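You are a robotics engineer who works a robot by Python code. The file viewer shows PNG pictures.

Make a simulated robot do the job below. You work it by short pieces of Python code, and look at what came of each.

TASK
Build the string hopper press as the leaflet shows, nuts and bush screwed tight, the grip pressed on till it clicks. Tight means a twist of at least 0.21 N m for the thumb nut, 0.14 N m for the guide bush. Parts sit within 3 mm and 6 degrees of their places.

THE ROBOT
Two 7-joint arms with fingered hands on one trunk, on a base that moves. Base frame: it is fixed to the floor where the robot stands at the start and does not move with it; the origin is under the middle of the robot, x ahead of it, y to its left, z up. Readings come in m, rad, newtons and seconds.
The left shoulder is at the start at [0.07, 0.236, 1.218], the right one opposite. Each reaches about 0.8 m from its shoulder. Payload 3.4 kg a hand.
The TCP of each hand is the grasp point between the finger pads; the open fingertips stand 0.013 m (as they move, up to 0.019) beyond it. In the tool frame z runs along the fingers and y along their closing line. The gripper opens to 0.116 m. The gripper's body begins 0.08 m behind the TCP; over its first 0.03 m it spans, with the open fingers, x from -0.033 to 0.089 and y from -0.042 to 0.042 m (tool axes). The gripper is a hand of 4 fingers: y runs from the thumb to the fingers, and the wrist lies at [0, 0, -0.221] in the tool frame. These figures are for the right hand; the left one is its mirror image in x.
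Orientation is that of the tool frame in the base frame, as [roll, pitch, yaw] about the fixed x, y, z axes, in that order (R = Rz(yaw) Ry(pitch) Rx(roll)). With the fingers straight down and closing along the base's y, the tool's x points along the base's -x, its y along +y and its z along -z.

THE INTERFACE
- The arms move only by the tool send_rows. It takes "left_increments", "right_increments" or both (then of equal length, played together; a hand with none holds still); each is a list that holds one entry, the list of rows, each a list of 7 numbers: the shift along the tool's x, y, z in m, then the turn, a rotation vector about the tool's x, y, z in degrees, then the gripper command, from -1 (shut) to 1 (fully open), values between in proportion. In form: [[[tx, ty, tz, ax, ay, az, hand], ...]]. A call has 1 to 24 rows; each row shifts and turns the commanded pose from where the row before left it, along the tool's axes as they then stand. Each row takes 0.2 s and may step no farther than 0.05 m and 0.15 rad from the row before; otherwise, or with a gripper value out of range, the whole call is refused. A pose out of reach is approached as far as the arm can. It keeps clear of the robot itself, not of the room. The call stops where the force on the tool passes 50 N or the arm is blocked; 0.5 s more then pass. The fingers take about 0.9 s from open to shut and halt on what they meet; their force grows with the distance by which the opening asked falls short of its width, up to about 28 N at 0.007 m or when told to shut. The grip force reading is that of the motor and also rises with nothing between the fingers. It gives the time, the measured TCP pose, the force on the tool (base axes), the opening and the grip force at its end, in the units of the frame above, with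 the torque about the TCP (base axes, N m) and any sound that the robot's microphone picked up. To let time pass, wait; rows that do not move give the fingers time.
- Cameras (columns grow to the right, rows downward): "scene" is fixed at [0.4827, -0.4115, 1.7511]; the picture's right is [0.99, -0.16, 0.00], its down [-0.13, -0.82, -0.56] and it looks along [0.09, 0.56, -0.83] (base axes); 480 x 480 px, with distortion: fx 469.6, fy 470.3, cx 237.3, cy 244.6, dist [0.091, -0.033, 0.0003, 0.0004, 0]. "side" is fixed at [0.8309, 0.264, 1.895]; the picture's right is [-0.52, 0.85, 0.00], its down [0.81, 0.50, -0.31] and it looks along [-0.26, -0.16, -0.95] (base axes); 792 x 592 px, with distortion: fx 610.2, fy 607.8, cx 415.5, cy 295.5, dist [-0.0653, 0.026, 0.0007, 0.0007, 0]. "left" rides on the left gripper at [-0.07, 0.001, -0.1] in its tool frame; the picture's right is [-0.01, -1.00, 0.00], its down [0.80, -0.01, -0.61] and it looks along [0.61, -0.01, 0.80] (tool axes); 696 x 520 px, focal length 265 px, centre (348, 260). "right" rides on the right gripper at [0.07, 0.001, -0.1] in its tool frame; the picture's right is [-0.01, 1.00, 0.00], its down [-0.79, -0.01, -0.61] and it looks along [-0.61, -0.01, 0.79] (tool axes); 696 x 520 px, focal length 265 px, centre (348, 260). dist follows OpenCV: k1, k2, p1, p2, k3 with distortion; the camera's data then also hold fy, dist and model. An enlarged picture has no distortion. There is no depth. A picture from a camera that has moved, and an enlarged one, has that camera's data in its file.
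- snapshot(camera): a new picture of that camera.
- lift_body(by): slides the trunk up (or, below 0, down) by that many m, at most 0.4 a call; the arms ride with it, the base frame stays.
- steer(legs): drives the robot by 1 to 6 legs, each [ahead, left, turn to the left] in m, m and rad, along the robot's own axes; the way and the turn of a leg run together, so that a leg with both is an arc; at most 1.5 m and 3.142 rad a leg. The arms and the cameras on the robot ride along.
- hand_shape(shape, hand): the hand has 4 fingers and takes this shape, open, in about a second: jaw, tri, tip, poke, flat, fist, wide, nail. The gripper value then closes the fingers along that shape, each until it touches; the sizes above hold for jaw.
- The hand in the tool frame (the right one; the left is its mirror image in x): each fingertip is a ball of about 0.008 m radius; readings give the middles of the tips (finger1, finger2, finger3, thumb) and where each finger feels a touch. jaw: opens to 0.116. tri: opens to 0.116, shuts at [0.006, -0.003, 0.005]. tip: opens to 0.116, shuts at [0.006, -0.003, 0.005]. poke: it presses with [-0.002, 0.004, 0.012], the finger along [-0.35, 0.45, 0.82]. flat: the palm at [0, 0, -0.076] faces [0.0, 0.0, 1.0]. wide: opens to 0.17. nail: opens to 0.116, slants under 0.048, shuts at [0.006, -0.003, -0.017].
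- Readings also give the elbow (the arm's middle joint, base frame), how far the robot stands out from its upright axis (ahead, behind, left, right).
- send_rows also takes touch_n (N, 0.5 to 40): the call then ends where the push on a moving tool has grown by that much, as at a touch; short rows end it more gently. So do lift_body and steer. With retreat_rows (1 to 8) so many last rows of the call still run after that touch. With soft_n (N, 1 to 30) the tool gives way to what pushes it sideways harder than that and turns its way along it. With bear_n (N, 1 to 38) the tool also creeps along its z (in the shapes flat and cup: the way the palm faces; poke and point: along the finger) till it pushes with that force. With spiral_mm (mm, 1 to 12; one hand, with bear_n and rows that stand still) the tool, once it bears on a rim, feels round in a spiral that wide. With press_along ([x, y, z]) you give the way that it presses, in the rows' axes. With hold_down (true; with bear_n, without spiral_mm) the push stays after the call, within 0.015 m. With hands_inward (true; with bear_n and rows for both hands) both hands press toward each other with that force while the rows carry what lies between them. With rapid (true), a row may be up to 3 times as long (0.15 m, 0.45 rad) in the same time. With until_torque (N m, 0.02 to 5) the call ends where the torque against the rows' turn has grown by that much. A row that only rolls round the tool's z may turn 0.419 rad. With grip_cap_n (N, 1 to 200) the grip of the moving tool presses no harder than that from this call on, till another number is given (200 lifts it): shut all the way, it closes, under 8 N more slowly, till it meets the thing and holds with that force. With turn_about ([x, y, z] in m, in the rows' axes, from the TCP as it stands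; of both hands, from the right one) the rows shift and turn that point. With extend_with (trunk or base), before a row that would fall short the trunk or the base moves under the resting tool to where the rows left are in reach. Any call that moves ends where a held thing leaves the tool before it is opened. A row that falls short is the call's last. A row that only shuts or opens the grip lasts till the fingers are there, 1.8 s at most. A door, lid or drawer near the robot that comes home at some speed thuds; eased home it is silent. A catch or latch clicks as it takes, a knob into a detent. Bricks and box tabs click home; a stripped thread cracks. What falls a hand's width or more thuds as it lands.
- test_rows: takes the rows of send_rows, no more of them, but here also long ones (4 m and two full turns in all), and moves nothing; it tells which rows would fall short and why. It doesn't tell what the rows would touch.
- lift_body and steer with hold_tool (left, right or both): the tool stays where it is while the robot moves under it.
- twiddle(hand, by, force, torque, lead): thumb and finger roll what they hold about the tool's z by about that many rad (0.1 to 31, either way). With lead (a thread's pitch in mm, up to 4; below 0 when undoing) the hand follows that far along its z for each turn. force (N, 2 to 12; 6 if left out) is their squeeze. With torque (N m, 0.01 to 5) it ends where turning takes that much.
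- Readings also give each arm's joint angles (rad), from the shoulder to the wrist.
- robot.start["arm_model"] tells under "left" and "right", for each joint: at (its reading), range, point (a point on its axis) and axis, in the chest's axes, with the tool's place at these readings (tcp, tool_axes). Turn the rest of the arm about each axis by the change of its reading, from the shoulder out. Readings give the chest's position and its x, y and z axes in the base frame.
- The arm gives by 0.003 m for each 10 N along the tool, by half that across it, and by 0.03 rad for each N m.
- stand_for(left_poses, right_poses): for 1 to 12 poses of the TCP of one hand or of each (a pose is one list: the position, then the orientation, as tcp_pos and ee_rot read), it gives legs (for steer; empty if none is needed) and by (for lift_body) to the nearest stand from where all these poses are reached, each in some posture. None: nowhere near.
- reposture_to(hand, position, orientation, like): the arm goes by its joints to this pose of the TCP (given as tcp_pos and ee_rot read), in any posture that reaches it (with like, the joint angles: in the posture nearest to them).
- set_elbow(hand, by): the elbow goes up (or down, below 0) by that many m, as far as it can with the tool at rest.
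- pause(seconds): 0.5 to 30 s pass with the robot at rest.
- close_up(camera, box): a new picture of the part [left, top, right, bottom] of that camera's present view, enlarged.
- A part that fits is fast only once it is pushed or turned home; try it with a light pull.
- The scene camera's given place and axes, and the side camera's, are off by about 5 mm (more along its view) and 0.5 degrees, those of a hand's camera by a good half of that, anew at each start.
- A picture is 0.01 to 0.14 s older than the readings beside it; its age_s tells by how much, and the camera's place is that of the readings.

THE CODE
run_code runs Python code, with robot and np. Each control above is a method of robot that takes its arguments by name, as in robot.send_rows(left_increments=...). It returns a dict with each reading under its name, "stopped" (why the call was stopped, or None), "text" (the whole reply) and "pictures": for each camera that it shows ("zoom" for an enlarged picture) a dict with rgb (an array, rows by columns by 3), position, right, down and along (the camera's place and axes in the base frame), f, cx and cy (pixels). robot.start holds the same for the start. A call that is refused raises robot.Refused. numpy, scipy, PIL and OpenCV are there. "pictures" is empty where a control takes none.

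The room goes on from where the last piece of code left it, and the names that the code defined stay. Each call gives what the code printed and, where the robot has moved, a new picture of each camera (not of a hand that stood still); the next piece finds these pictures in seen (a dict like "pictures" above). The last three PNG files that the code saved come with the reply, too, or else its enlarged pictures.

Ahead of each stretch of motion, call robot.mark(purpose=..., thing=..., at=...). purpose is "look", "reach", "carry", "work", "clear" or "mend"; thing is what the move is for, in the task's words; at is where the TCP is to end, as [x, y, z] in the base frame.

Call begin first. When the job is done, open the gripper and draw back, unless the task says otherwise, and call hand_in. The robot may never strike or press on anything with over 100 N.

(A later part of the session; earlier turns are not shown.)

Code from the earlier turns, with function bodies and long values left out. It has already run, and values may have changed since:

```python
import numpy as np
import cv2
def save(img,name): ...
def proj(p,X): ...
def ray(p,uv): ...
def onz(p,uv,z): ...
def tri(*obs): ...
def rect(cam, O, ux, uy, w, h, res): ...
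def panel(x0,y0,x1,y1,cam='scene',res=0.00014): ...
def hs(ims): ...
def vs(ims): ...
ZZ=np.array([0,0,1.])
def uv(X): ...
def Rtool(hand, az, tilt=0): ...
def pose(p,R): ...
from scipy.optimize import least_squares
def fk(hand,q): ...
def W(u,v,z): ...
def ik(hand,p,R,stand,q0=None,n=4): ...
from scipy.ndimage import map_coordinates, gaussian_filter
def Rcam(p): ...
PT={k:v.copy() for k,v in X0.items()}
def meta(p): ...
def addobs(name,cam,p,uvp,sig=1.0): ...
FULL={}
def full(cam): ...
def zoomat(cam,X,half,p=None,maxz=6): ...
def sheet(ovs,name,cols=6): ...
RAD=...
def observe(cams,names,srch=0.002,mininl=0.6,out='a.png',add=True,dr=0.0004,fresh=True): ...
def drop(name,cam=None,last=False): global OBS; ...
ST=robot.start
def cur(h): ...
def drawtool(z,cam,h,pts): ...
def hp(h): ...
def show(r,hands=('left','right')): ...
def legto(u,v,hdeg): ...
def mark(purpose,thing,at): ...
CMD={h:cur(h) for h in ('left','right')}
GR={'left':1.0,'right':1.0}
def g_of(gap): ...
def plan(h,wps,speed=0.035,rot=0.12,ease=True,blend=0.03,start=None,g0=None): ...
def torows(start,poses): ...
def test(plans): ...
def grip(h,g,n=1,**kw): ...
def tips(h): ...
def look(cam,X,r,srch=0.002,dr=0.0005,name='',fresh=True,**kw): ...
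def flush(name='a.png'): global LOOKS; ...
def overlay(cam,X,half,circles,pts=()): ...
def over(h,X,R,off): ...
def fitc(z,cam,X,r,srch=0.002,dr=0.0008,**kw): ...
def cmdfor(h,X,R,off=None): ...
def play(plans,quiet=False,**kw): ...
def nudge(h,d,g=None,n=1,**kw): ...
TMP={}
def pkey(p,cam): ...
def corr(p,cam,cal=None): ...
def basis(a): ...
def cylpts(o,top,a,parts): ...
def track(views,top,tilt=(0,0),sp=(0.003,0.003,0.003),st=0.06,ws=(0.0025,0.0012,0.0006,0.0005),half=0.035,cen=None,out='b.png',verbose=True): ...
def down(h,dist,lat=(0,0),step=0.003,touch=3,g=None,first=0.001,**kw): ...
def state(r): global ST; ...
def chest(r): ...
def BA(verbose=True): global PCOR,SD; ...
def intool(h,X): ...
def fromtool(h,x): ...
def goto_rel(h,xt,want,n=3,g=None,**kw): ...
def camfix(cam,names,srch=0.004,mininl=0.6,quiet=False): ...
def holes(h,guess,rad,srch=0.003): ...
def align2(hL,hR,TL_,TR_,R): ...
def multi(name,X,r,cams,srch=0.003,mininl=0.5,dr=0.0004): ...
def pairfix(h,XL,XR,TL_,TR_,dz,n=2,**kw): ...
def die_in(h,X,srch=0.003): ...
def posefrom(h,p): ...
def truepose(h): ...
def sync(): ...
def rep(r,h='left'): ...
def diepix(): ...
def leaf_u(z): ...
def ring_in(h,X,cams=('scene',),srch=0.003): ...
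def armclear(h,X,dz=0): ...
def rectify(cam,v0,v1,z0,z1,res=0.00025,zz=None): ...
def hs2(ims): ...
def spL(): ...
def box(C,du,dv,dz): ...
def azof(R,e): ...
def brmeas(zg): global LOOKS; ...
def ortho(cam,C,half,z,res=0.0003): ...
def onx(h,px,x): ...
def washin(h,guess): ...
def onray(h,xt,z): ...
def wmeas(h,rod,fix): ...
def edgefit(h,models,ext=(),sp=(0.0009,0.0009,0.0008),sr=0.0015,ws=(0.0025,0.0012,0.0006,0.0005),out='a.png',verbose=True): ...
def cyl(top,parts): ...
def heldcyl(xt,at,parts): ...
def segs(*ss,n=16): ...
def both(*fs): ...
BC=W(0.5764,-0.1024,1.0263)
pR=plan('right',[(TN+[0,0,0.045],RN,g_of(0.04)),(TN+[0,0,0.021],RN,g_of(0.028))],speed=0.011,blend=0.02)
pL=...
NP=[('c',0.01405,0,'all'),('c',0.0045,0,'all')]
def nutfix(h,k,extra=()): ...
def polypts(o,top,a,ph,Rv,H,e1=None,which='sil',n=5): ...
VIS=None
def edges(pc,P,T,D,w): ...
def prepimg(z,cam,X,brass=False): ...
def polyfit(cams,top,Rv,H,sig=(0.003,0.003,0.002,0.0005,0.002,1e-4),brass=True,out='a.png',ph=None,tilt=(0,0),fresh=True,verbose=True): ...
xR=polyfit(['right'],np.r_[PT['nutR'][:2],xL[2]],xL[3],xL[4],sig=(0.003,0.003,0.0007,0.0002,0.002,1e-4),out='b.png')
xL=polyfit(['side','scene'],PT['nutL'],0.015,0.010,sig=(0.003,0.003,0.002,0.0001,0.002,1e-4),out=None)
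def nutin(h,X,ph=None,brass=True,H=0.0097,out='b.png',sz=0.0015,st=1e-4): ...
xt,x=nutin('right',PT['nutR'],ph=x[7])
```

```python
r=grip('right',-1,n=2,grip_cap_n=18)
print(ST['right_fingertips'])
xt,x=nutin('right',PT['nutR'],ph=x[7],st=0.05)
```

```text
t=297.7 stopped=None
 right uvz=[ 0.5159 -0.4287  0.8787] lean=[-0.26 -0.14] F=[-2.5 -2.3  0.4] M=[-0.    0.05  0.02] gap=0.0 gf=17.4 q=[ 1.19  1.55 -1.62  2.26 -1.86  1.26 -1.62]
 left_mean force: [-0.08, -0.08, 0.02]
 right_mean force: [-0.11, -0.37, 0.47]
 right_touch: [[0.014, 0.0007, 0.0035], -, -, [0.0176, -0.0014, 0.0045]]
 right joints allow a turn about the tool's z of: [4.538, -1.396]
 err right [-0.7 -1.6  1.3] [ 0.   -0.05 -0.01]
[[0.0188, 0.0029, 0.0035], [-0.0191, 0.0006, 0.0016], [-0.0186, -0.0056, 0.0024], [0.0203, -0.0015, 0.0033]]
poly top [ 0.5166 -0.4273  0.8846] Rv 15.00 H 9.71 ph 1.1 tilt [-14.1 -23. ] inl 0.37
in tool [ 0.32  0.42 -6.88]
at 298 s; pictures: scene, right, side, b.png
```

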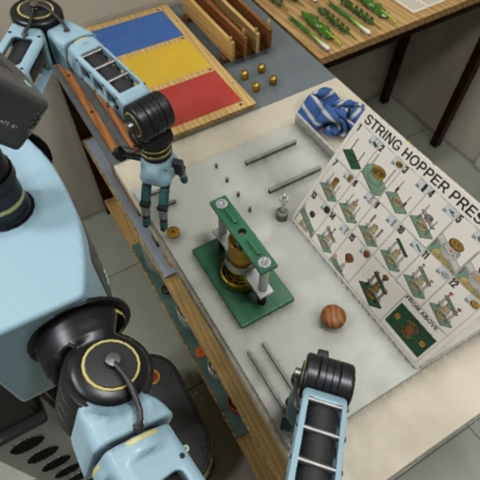

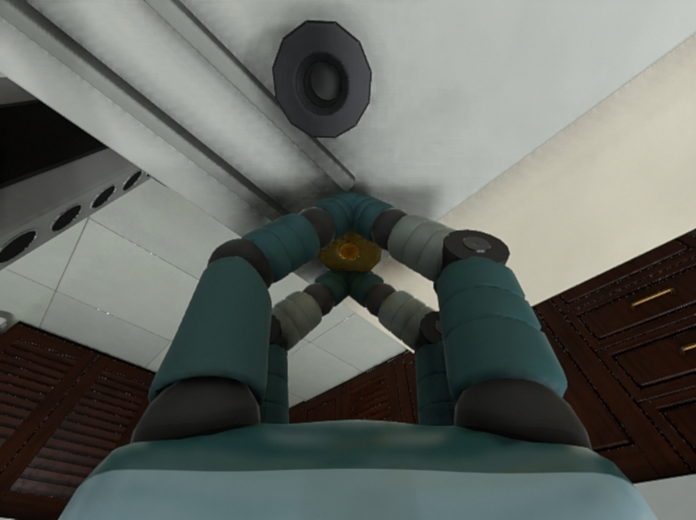

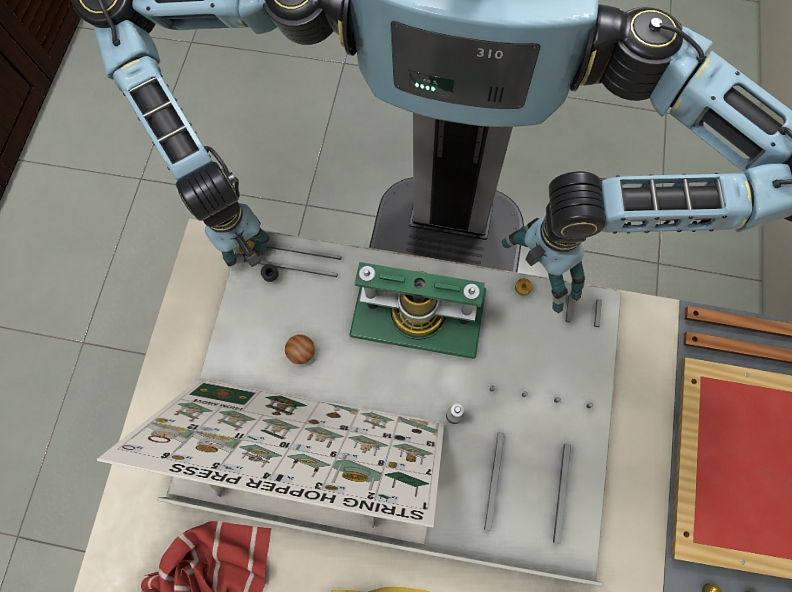

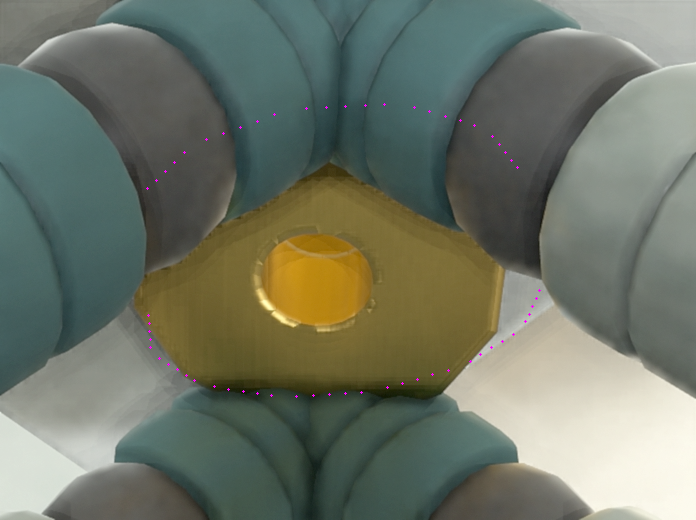

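```python
mark('mend','thumb nut',CMD['right'][0])
r=grip('right',g_of(0.024),quiet=True)
xt,x=nutin('right',PT['nutR'],out='a.png')
NRp=x[:3].copy();phR=np.degrees(x[7])%30
az=min([phR+15+30*k+90 for k in range(-4,3)],key=lambda a:abs(a-80));print(az)
RN=Rtool('right',az)
PINN={'right':np.array([0.019,0,0.0014]),'left':np.array([-0.019,0,0.0014])}
TN=cmdfor('right',NRp,RN,PINN['right'])
p,R=CMD['right']
pl=plan('right',[(p+[0,0,0.022],R,g_of(0.03)),(TN+[0,0,0.036],RN,g_of(0.07))],speed=0.015,rot=0.13,blend=0.01)
r=play({'right':pl})
r=state(robot.hand_shape(shape='tip',hand='right'));GR['right']=1.0;sync()
xt,x=nutin('right',NRp,ph=x[7])
print(ST['right_fingertips'])
```

```text
poly top [ 0.5149 -0.4272  0.8775] Rv 15.00 H 9.71 ph 27.5 tilt [-0.  0.] inl 1.00
in tool [-0.46 -1.05  0.68]
72.49261926001596
t=300.9 stopped=None
 right uvz=[ 0.511  -0.4458  0.9144] lean=[-0.12  0.1 ] F=[ 0.3  0.7 -0.8] M=[-0.01 -0.03 -0.01] gap=0.0691 gf=0.1 q=[ 1.22  1.66 -1.53  2.3  -1.76  1.32 -2.17]
 right joints allow a turn about the tool's z of: [5.061, -0.698]
 err right [ 1.8 -0.5 -0.5] [0.1  0.12 0.03]
poly top [ 0.5157 -0.4265  0.8775] Rv 15.00 H 9.58 ph 27.2 tilt [-0. -0.] inl 1.00
in tool [19.02 -1.24 37.91]
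[[0.0192, 0.0644, 0.0047], [-0.0191, 0.0644, 0.0052], [-0.0187, -0.0657, 0.0047], [0.0173, -0.0663, 0.0051]]
at 302 s; pictures: scene, right, side, a.png, b.png
```

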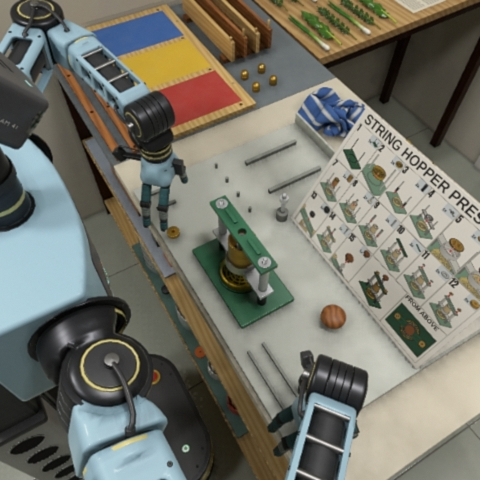

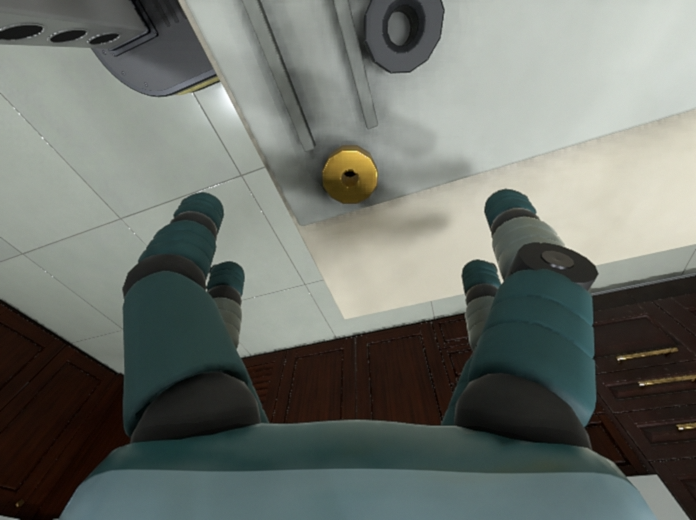

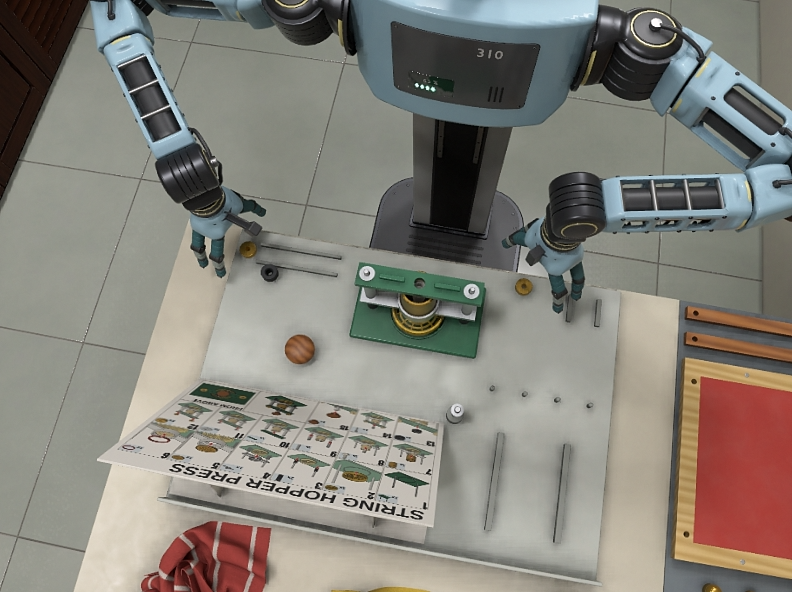

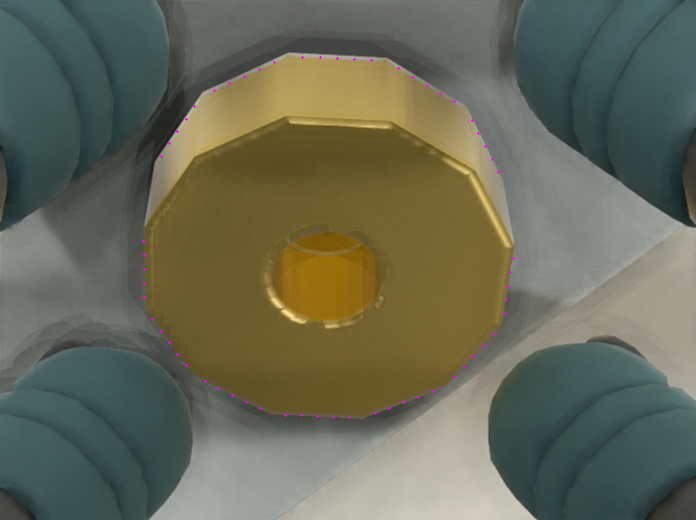

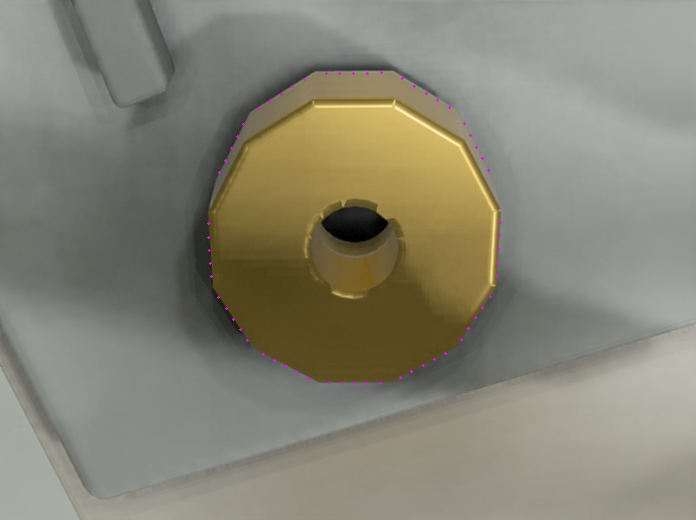

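```python
mark('reach','thumb nut',TN)
p,R=CMD['right'];d=R@(xt-PINN['right']);lat=d*[1,1,0]
pl=[(p+lat*min(1,2*a)+(d-lat)*a,R,g_of(gp_)) for a,gp_ in((0.08,0.09),(0.25,0.066),(0.5,0.05),(0.75,0.044),(0.92,0.041),(1,0.04))]
r=play({'right':pl})
xt,x=nutin('right',NRp,ph=x[7])
print(ST['right_fingertips'])
```

```text
t=303.6 stopped=None
 right uvz=[ 0.5088 -0.4453  0.8791] lean=[-0.09  0.03] F=[ 0.1 -0.3 -0.4] M=[-0.01 -0.01  0.01] gap=0.0346 gf=0.1 q=[ 1.15  1.61 -1.58  2.26 -1.84  1.23 -2.15]
 right joints allow a turn about the tool's z of: [5.061, -0.873]
 err right [-1.1 -0.7  0.2] [ 0.04  0.05 -0.12]
poly top [ 0.5151 -0.4265  0.8777] Rv 15.00 H 9.66 ph 27.2 tilt [-0. -0.] inl 1.00
in tool [18.85  0.59  1.68]
[[0.0193, 0.0243, 0.0045], [-0.0193, 0.0233, 0.0042], [-0.0187, -0.0225, 0.004], [0.0189, -0.0258, 0.0042]]
at 304 s; pictures: scene, right, side, b.png
```

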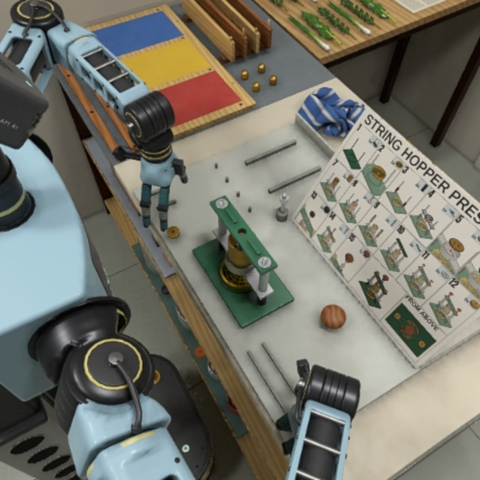

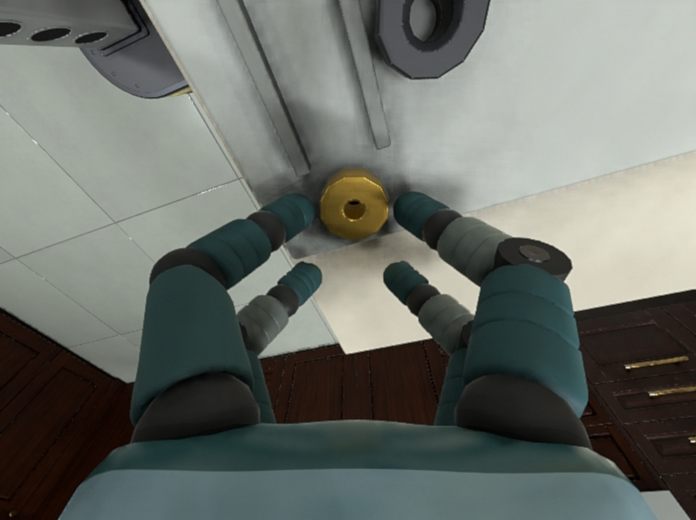

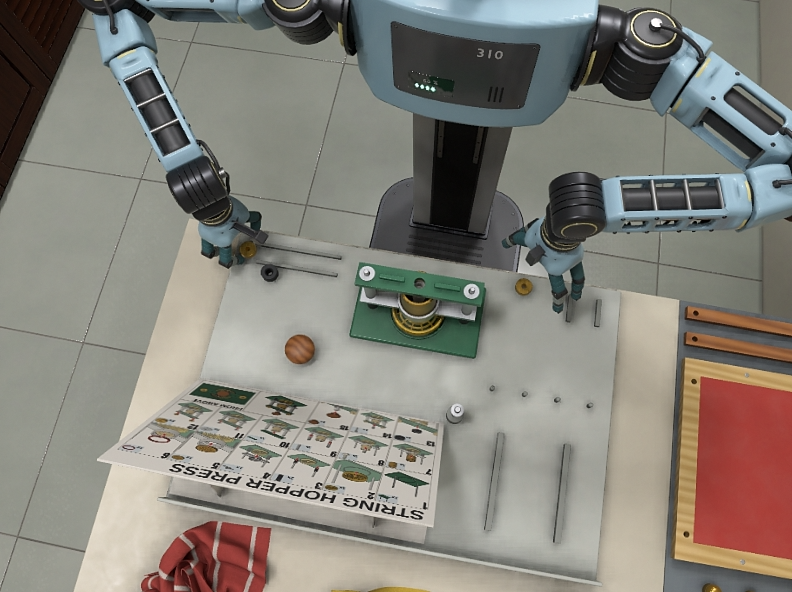

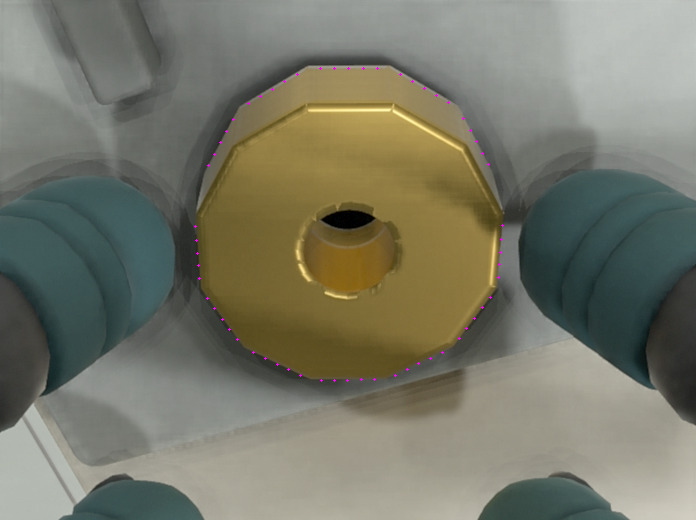

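```python
r=nudge('right',[0,0,-0.0008],g=g_of(0.037),quiet=True,grip_cap_n=14) if False else None
r=grip('right',-1,n=2,grip_cap_n=14)
print(ST['right_fingertips'])
xt,x=nutin('right',NRp,ph=x[7],st=0.03)
```

```text
t=305.0 stopped=None
 right uvz=[ 0.5089 -0.4452  0.8788] lean=[-0.09  0.03] F=[-0.7 -0.2  0.3] M=[0.02 0.02 0.04] gap=0.0183 gf=0.1 q=[ 1.15  1.61 -1.58  2.26 -1.85  1.23 -2.14]
 left_mean force: [0.22, -0.14, 0.21]
 right_mean force: [-0.08, 0.09, 0.11]
 right_touch: [[0.0193, 0.0145, 0.0058], -, -, [0.0176, -0.0132, 0.0049]]
 right joints allow a turn about the tool's z of: [5.061, -0.873]
 err right [ 0.  -0.9 -0.6] [ 0.02 -0.08 -0.15]
[[0.0189, 0.0224, 0.0045], [-0.0196, 0.0089, 0.0059], [-0.0184, -0.0089, 0.0046], [0.0177, -0.0216, 0.0042]]
poly top [ 0.515  -0.4268  0.8779] Rv 15.00 H 9.73 ph 28.1 tilt [-0.4  0.2] inl 0.85
in tool [18.47  0.54  1.21]
at 305 s; pictures: scene, right, side, b.png
```

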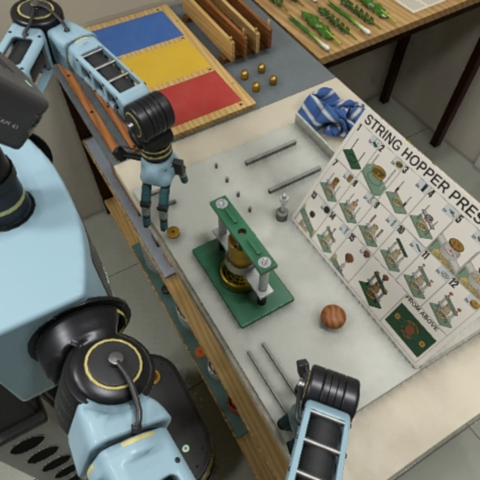

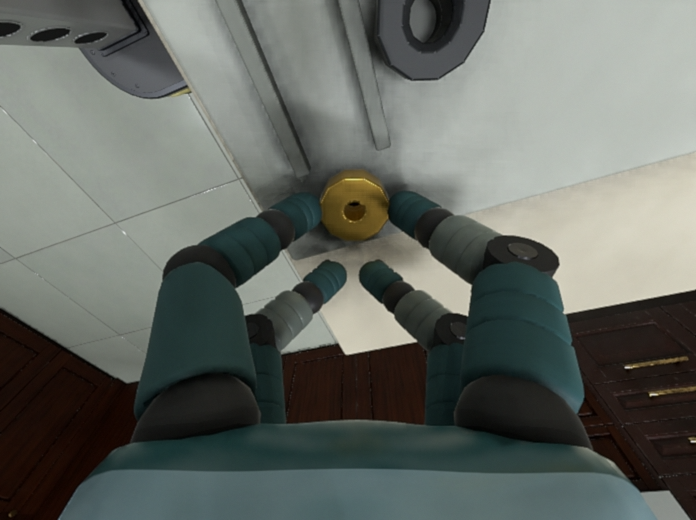

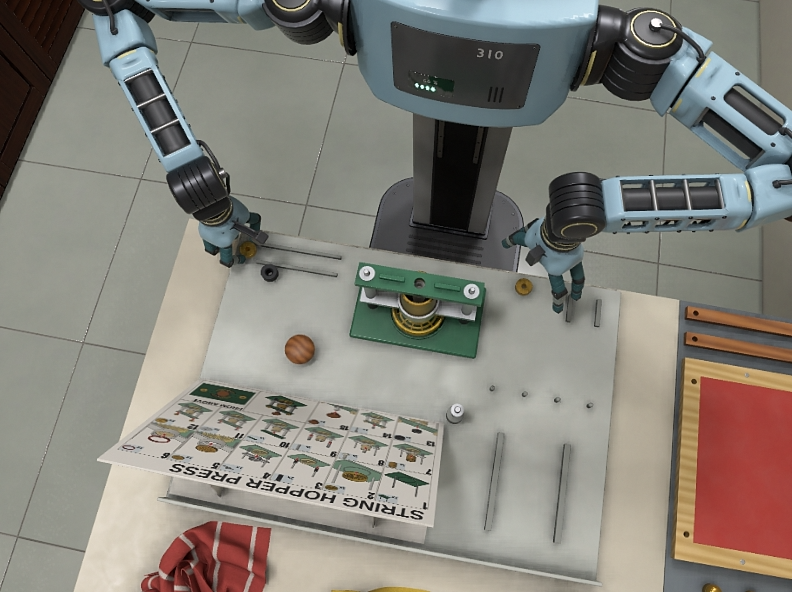

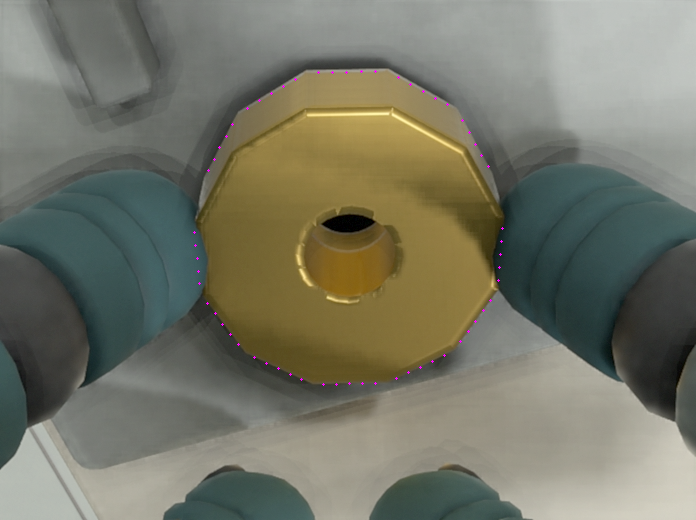

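```python
r=grip('right',-1,n=3,grip_cap_n=14)
print(ST['right_fingertips'])
xt,x=nutin('right',NRp,ph=x[7],st=0.03)
```

```text
t=305.7 stopped=None
 right uvz=[ 0.5089 -0.4452  0.8787] lean=[-0.1  -0.03] F=[ 0.5 -0.2  0. ] M=[-0.02  0.01 -0.01] gap=0.0163 gf=13.9 q=[ 1.15  1.61 -1.58  2.26 -1.85  1.23 -2.14]
 left_mean force: [-0.01, -0.29, -0.35]
 right_mean force: [-0.13, -0.15, -0.02]
 right_touch: [[0.0185, 0.0134, 0.0043], -, -, [0.0172, -0.0131, 0.004]]
 right joints allow a turn about the tool's z of: [5.061, -0.873]
 err right [-0.  -1.  -0.5] [-0.03 -0.06 -0.15]
[[0.0187, 0.0211, 0.0045], [-0.0188, 0.0053, 0.0036], [-0.0194, -0.0053, 0.0038], [0.0178, -0.0187, 0.0039]]
poly top [ 0.5149 -0.4268  0.8786] Rv 15.00 H 9.69 ph 29.9 tilt [ 0.1 -0.2] inl 0.77
in tool [18.51  0.38  0.47]
at 306 s; pictures: scene, side, b.png
```

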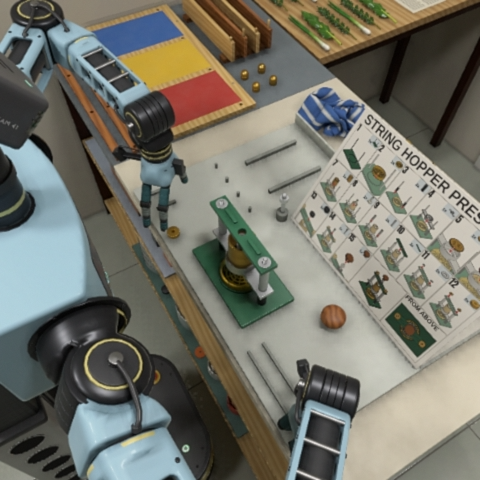

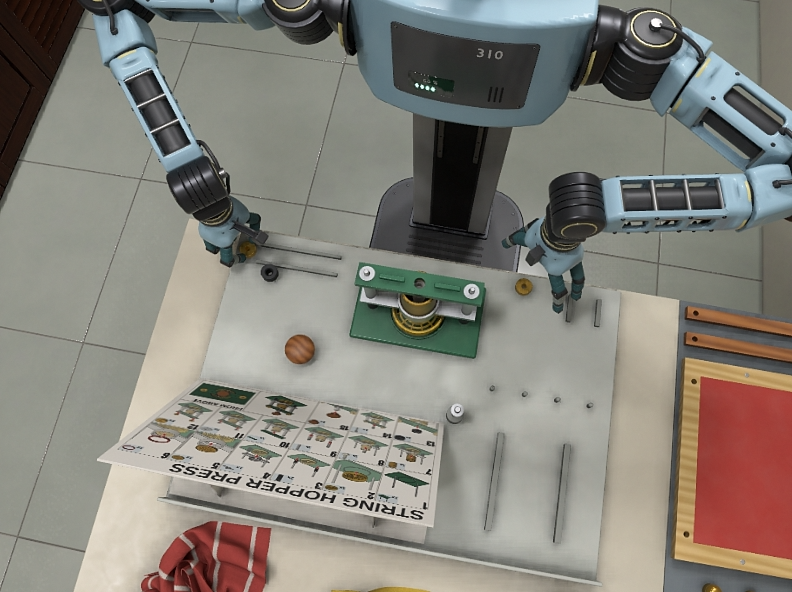

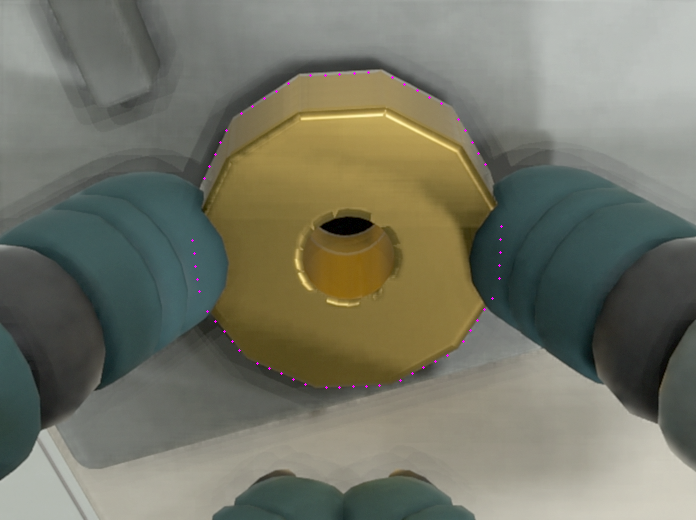

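```python
NT={'right':np.array([0.0185,0.0004,0.0005])}
R145=Rtool('right',143)
T=cmdfor('right',PT['rodR']+[0,0,0.015+0.007],R145,NT['right'])
mark('carry','thumb nut',T-[0,0,0.009])
p0,R0=CMD['right']
a=[(p0+[0,0,z],R0,-1) for z in (0.003,0.010,0.022)]
b=plan('right',[(p0+W(0.01,0.02,0.09),Rtool('right',88),-1),(W(0.575,-0.27,1.085),Rtool('right',133),-1),(T+[0,0,0.018],R145,-1),(T,R145,-1)],speed=0.026,start=a[-1][:2],blend=0.04)
pl=a+b
for q in pl: print(uv(q[0]),end=' ')
test({'right':pl})
r=play({'right':pl})
full('right')
xt,x=nutin('right',fromtool('right',NT['right']),st=0.05)
print(uv(x[:3]-PT['rodR'])*1000)
```

```text
[ 0.509  -0.4443  0.8821] [ 0.509  -0.4443  0.8891] [ 0.509  -0.4443  0.9011] [ 0.5107 -0.4407  0.9132] [ 0.5143 -0.4336  0.9375] [ 0.5186 -0.4238  0.9597] [ 0.5242 -0.4095  0.9785] [ 0.5311 -0.391   0.9941] [ 0.5382 -0.3714  1.0088] [ 0.5453 -0.3518  1.0236] [ 0.5524 -0.3321  1.0383] [ 0.5596 -0.3125  1.053 ] [ 0.5666 -0.2928  1.0675] [ 0.5733 -0.2717  1.0776] [ 0.5793 -0.2489  1.0822] [ 0.5848 -0.2244  1.0817] [ 0.59   -0.1999  1.0794] [ 0.5912 -0.1946  1.0679] [ 0.5912 -0.1946  1.0615] right (19 rows): every row is in reach
right fingertips at the last pose, as now bent (base frame): [[0.608, 0.057, 1.057], [0.641, 0.032, 1.059], [0.638, 0.023, 1.058], [0.598, 0.019, 1.057]]
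t=310.6 stopped=None
 right uvz=[ 0.5903 -0.1949  1.0607] lean=[ 0.52 -0.07] F=[ 0.3 -0.1 -0.9] M=[ 0.02 -0.01  0.  ] gap=0.0164 gf=13.6 q=[ 1.55  0.67 -1.34  2.01 -1.51  1.77 -2.73]
 right_touch: [[0.0194, 0.0155, 0.0045], -, -, [0.0176, -0.0128, 0.004]]
 right joints allow a turn about the tool's z of: [5.76, -0.175]
 err right [-0.9 -0.3 -0.8] [-0.07 -0.52 -0.29]
poly top [ 0.5756 -0.1832  1.0602] Rv 15.00 H 9.71 ph 11.2 tilt [-0.2  0.9] inl 0.67
in tool [18.34  0.61  1.03]
[-1.0584 -0.0682 21.2485]
at 311 s; pictures: scene, right, side, b.png
```

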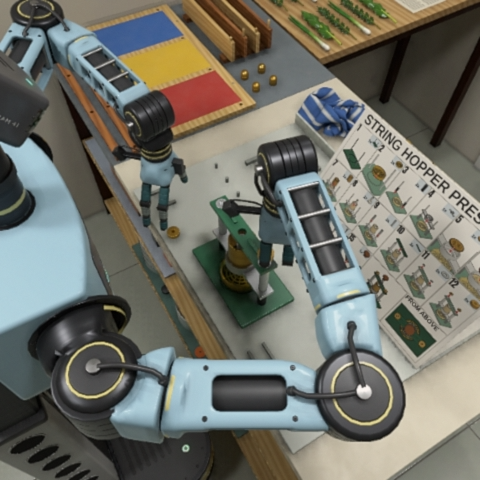

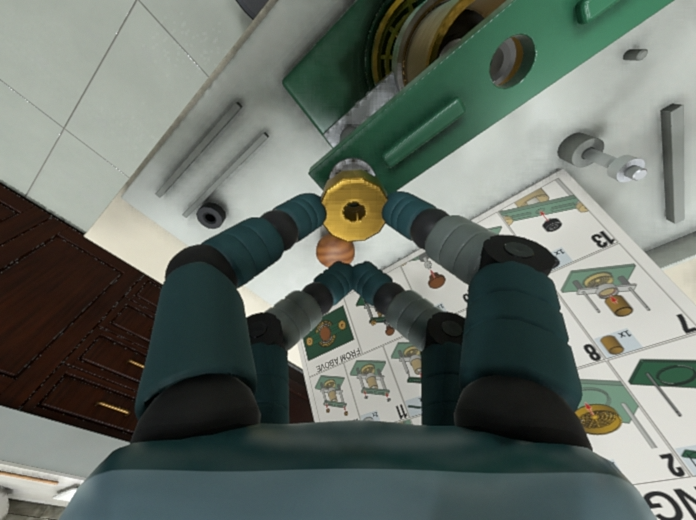

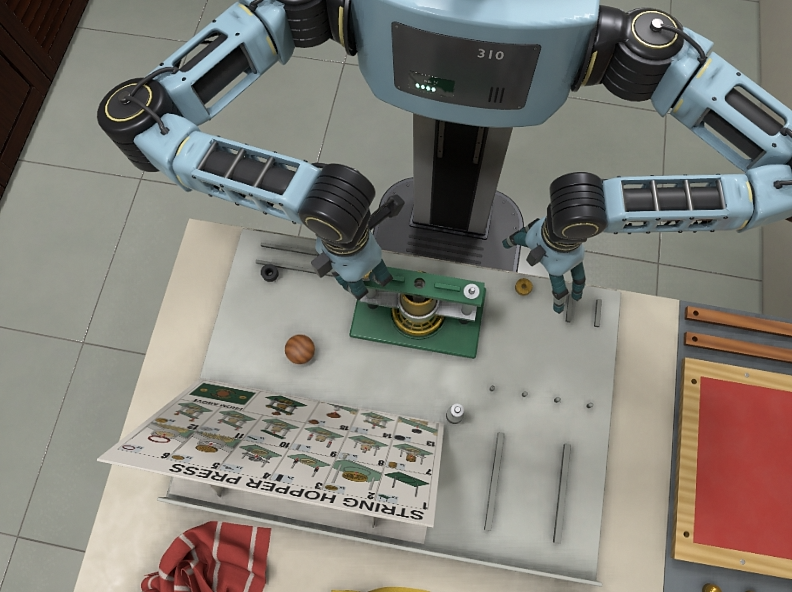

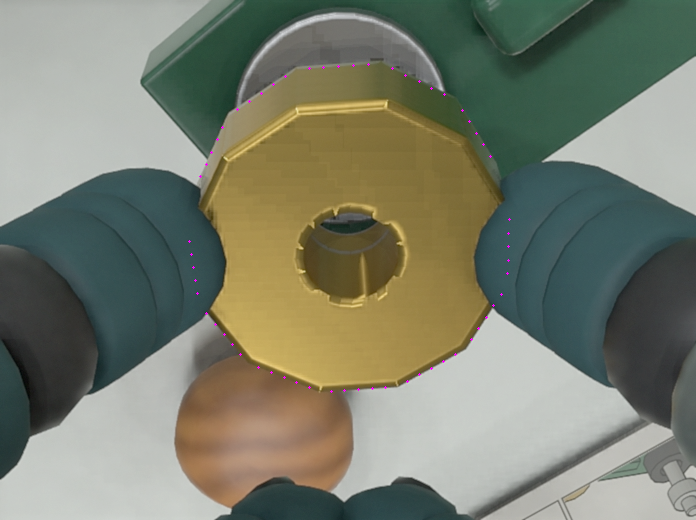

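```python
LOOKS=[]
Xc=multi('brC2',BC,0.0088,['side','scene']);print(Xc if Xc is None else uv(Xc))
Xs,rr,inl,o=look('side',BC,0.0088,name='brC2');BC=Xs;PT['brC2']=BC;RAD['brC2']=0.0088
eb=W(-0.0072,1,0);eb/=np.linalg.norm(eb);nb=np.cross(eb,ZZ)
def bredge(v0,v1,s,dz=-0.0003): return (BC+eb*v0+nb*s*0.0179+[0,0,dz],BC+eb*v1+nb*s*0.0179+[0,0,dz])
ims=[overlay(c,BC,0.1,[],np.vstack([np.linspace(*bredge(-0.096,0.096,s),12) for s in(-1,1)])) for c in('side','scene')]
save(hs(ims),'c.png')
def fixR():
    edgefit('right',[(BC,0.015,cyl(BC,[('c',0.0088,0,'all')])),(PT['spindle'],0.012,cyl(PT['spindle'],[('c',0.004,0,'all')])),
        (BC+eb*-0.06,0.045,segs(bredge(-0.06,-0.02,1),bredge(-0.094,-0.03,-1,-0.0097),n=24))])
fixR()
xt,x=nutin('right',fromtool('right',NT['right']),st=0.05,ph=x[7])
print(uv(x[:3]-PT['rodR'])*1000)
```

```text
brC2 side [ 0.5764 -0.1024  1.0263] 8.78 0.9
   brC2 scene [ 0.5763 -0.1027  1.0263] 8.68 0.92
  brC2 tri [ 0.5764 -0.1025  1.0261] [0.0001, 0.0001]
[ 0.5764 -0.1025  1.0261]
edgefit right shift [ 1.54 -0.02 -0.17] rot [ 3.1 -0.3 -0.6] inl 0.95
poly top [ 0.5768 -0.1831  1.0599] Rv 15.00 H 9.70 ph 10.9 tilt [-0.2  0.7] inl 0.67
in tool [18.34  0.59  1.04]
[ 0.1961  0.0582 20.9105]
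at 311 s; pictures: c.png, a.png, b.png
```

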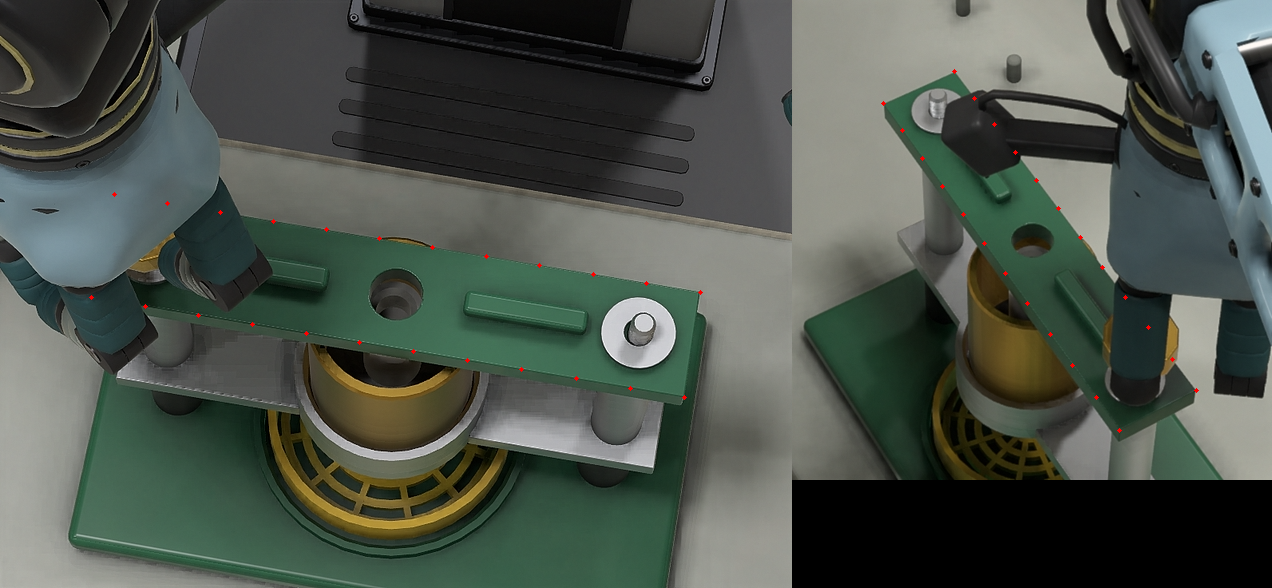

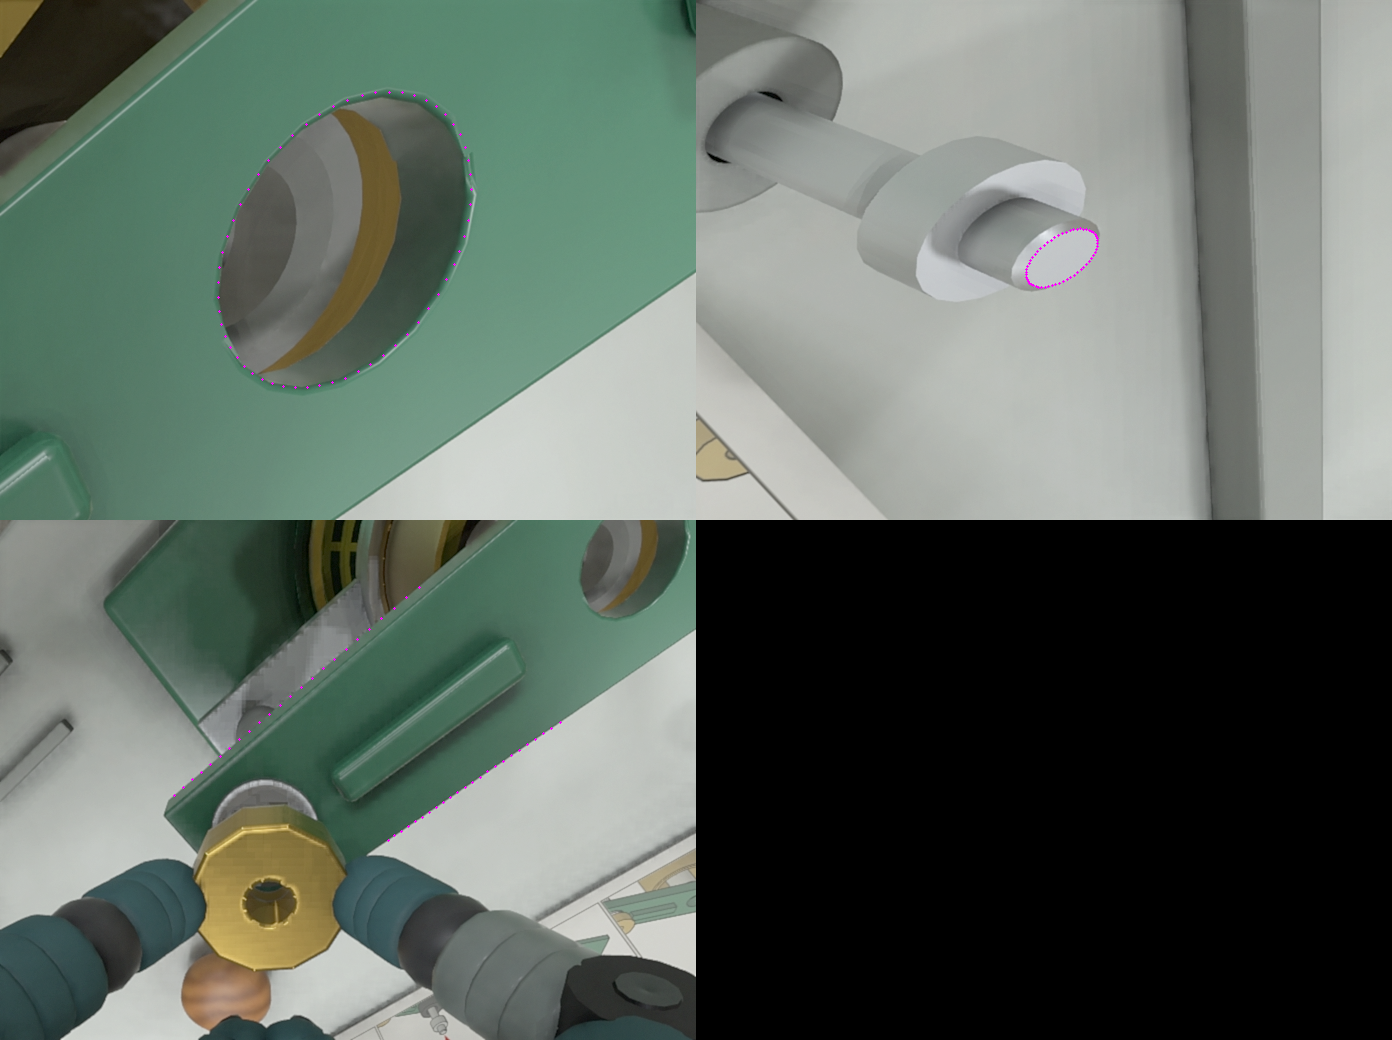

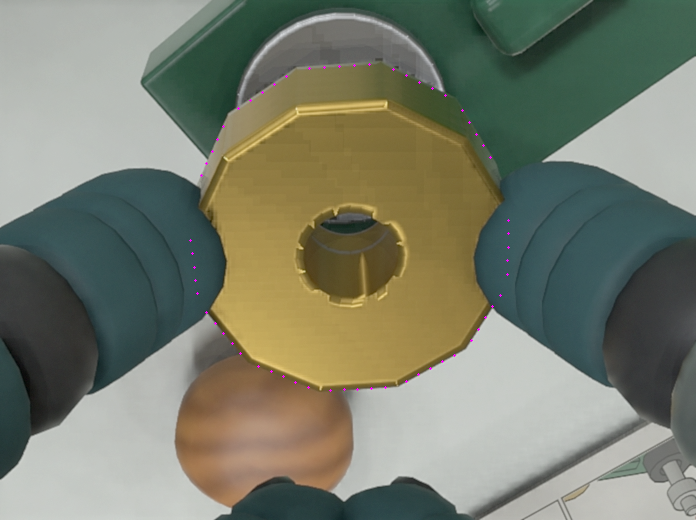

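```python
NT['right']=xt
z0=CMD['right'][0][2]
r=down('right',0.0155,step=0.002,touch=3,first=0.001)
print(z0-CMD['right'][0][2], r['text'][-200:])
fixR()
xt,x=nutin('right',fromtool('right',NT['right']),st=0.05,ph=x[7])
print(uv(x[:3]-PT['rodR'])*1000)
```

```text
t=313.1 stopped=stopped in row 9 (right hand): the force on the tool changed by as much as was asked; the commanded pose now lies on the row's line, as far along as the tool got
 right uvz=[ 0.5897 -0.1945  1.0491] lean=[ 0.52 -0.07] F=[ 0.8  0.6 -0.5] M=[-0.   -0.01 -0.01] gap=0.0167 gf=13.8 q=[ 1.54  0.67 -1.37  2.02 -1.53  1.74 -2.73]
 right_touch: [[0.0191, 0.014, 0.0042], -, -, [0.0183, -0.0133, 0.0038]]
 right joints allow a turn about the tool's z of: [5.76, -0.175]
 stopped in row 9 (right hand): the force on the tool changed by as much as was asked; the commanded pose now lies on the row's line, as far along as the tool got
 err right [-0.1  0.3  3.2] [ 0.07  0.02 -0.12]
0.01385271252937037 9354, -0.0003], [0.0022, 0.0012, 1.0]]
stopped in row 9 (right hand): the force on the tool changed by as much as was asked; the commanded pose now lies on the row's line, as far along as the tool got
edgefit right shift [ 1.43 -0.2   1.37] rot [ 4.5 -0.9 -2.1] inl 0.95
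poly top [ 0.5767 -0.1834  1.0478] Rv 15.00 H 9.70 ph 11.1 tilt [0.5 0.5] inl 0.75
in tool [18.32  0.61  0.8 ]
[ 0.0313 -0.329   8.7732]
at 313 s; pictures: scene, right, side, a.png, b.png
```

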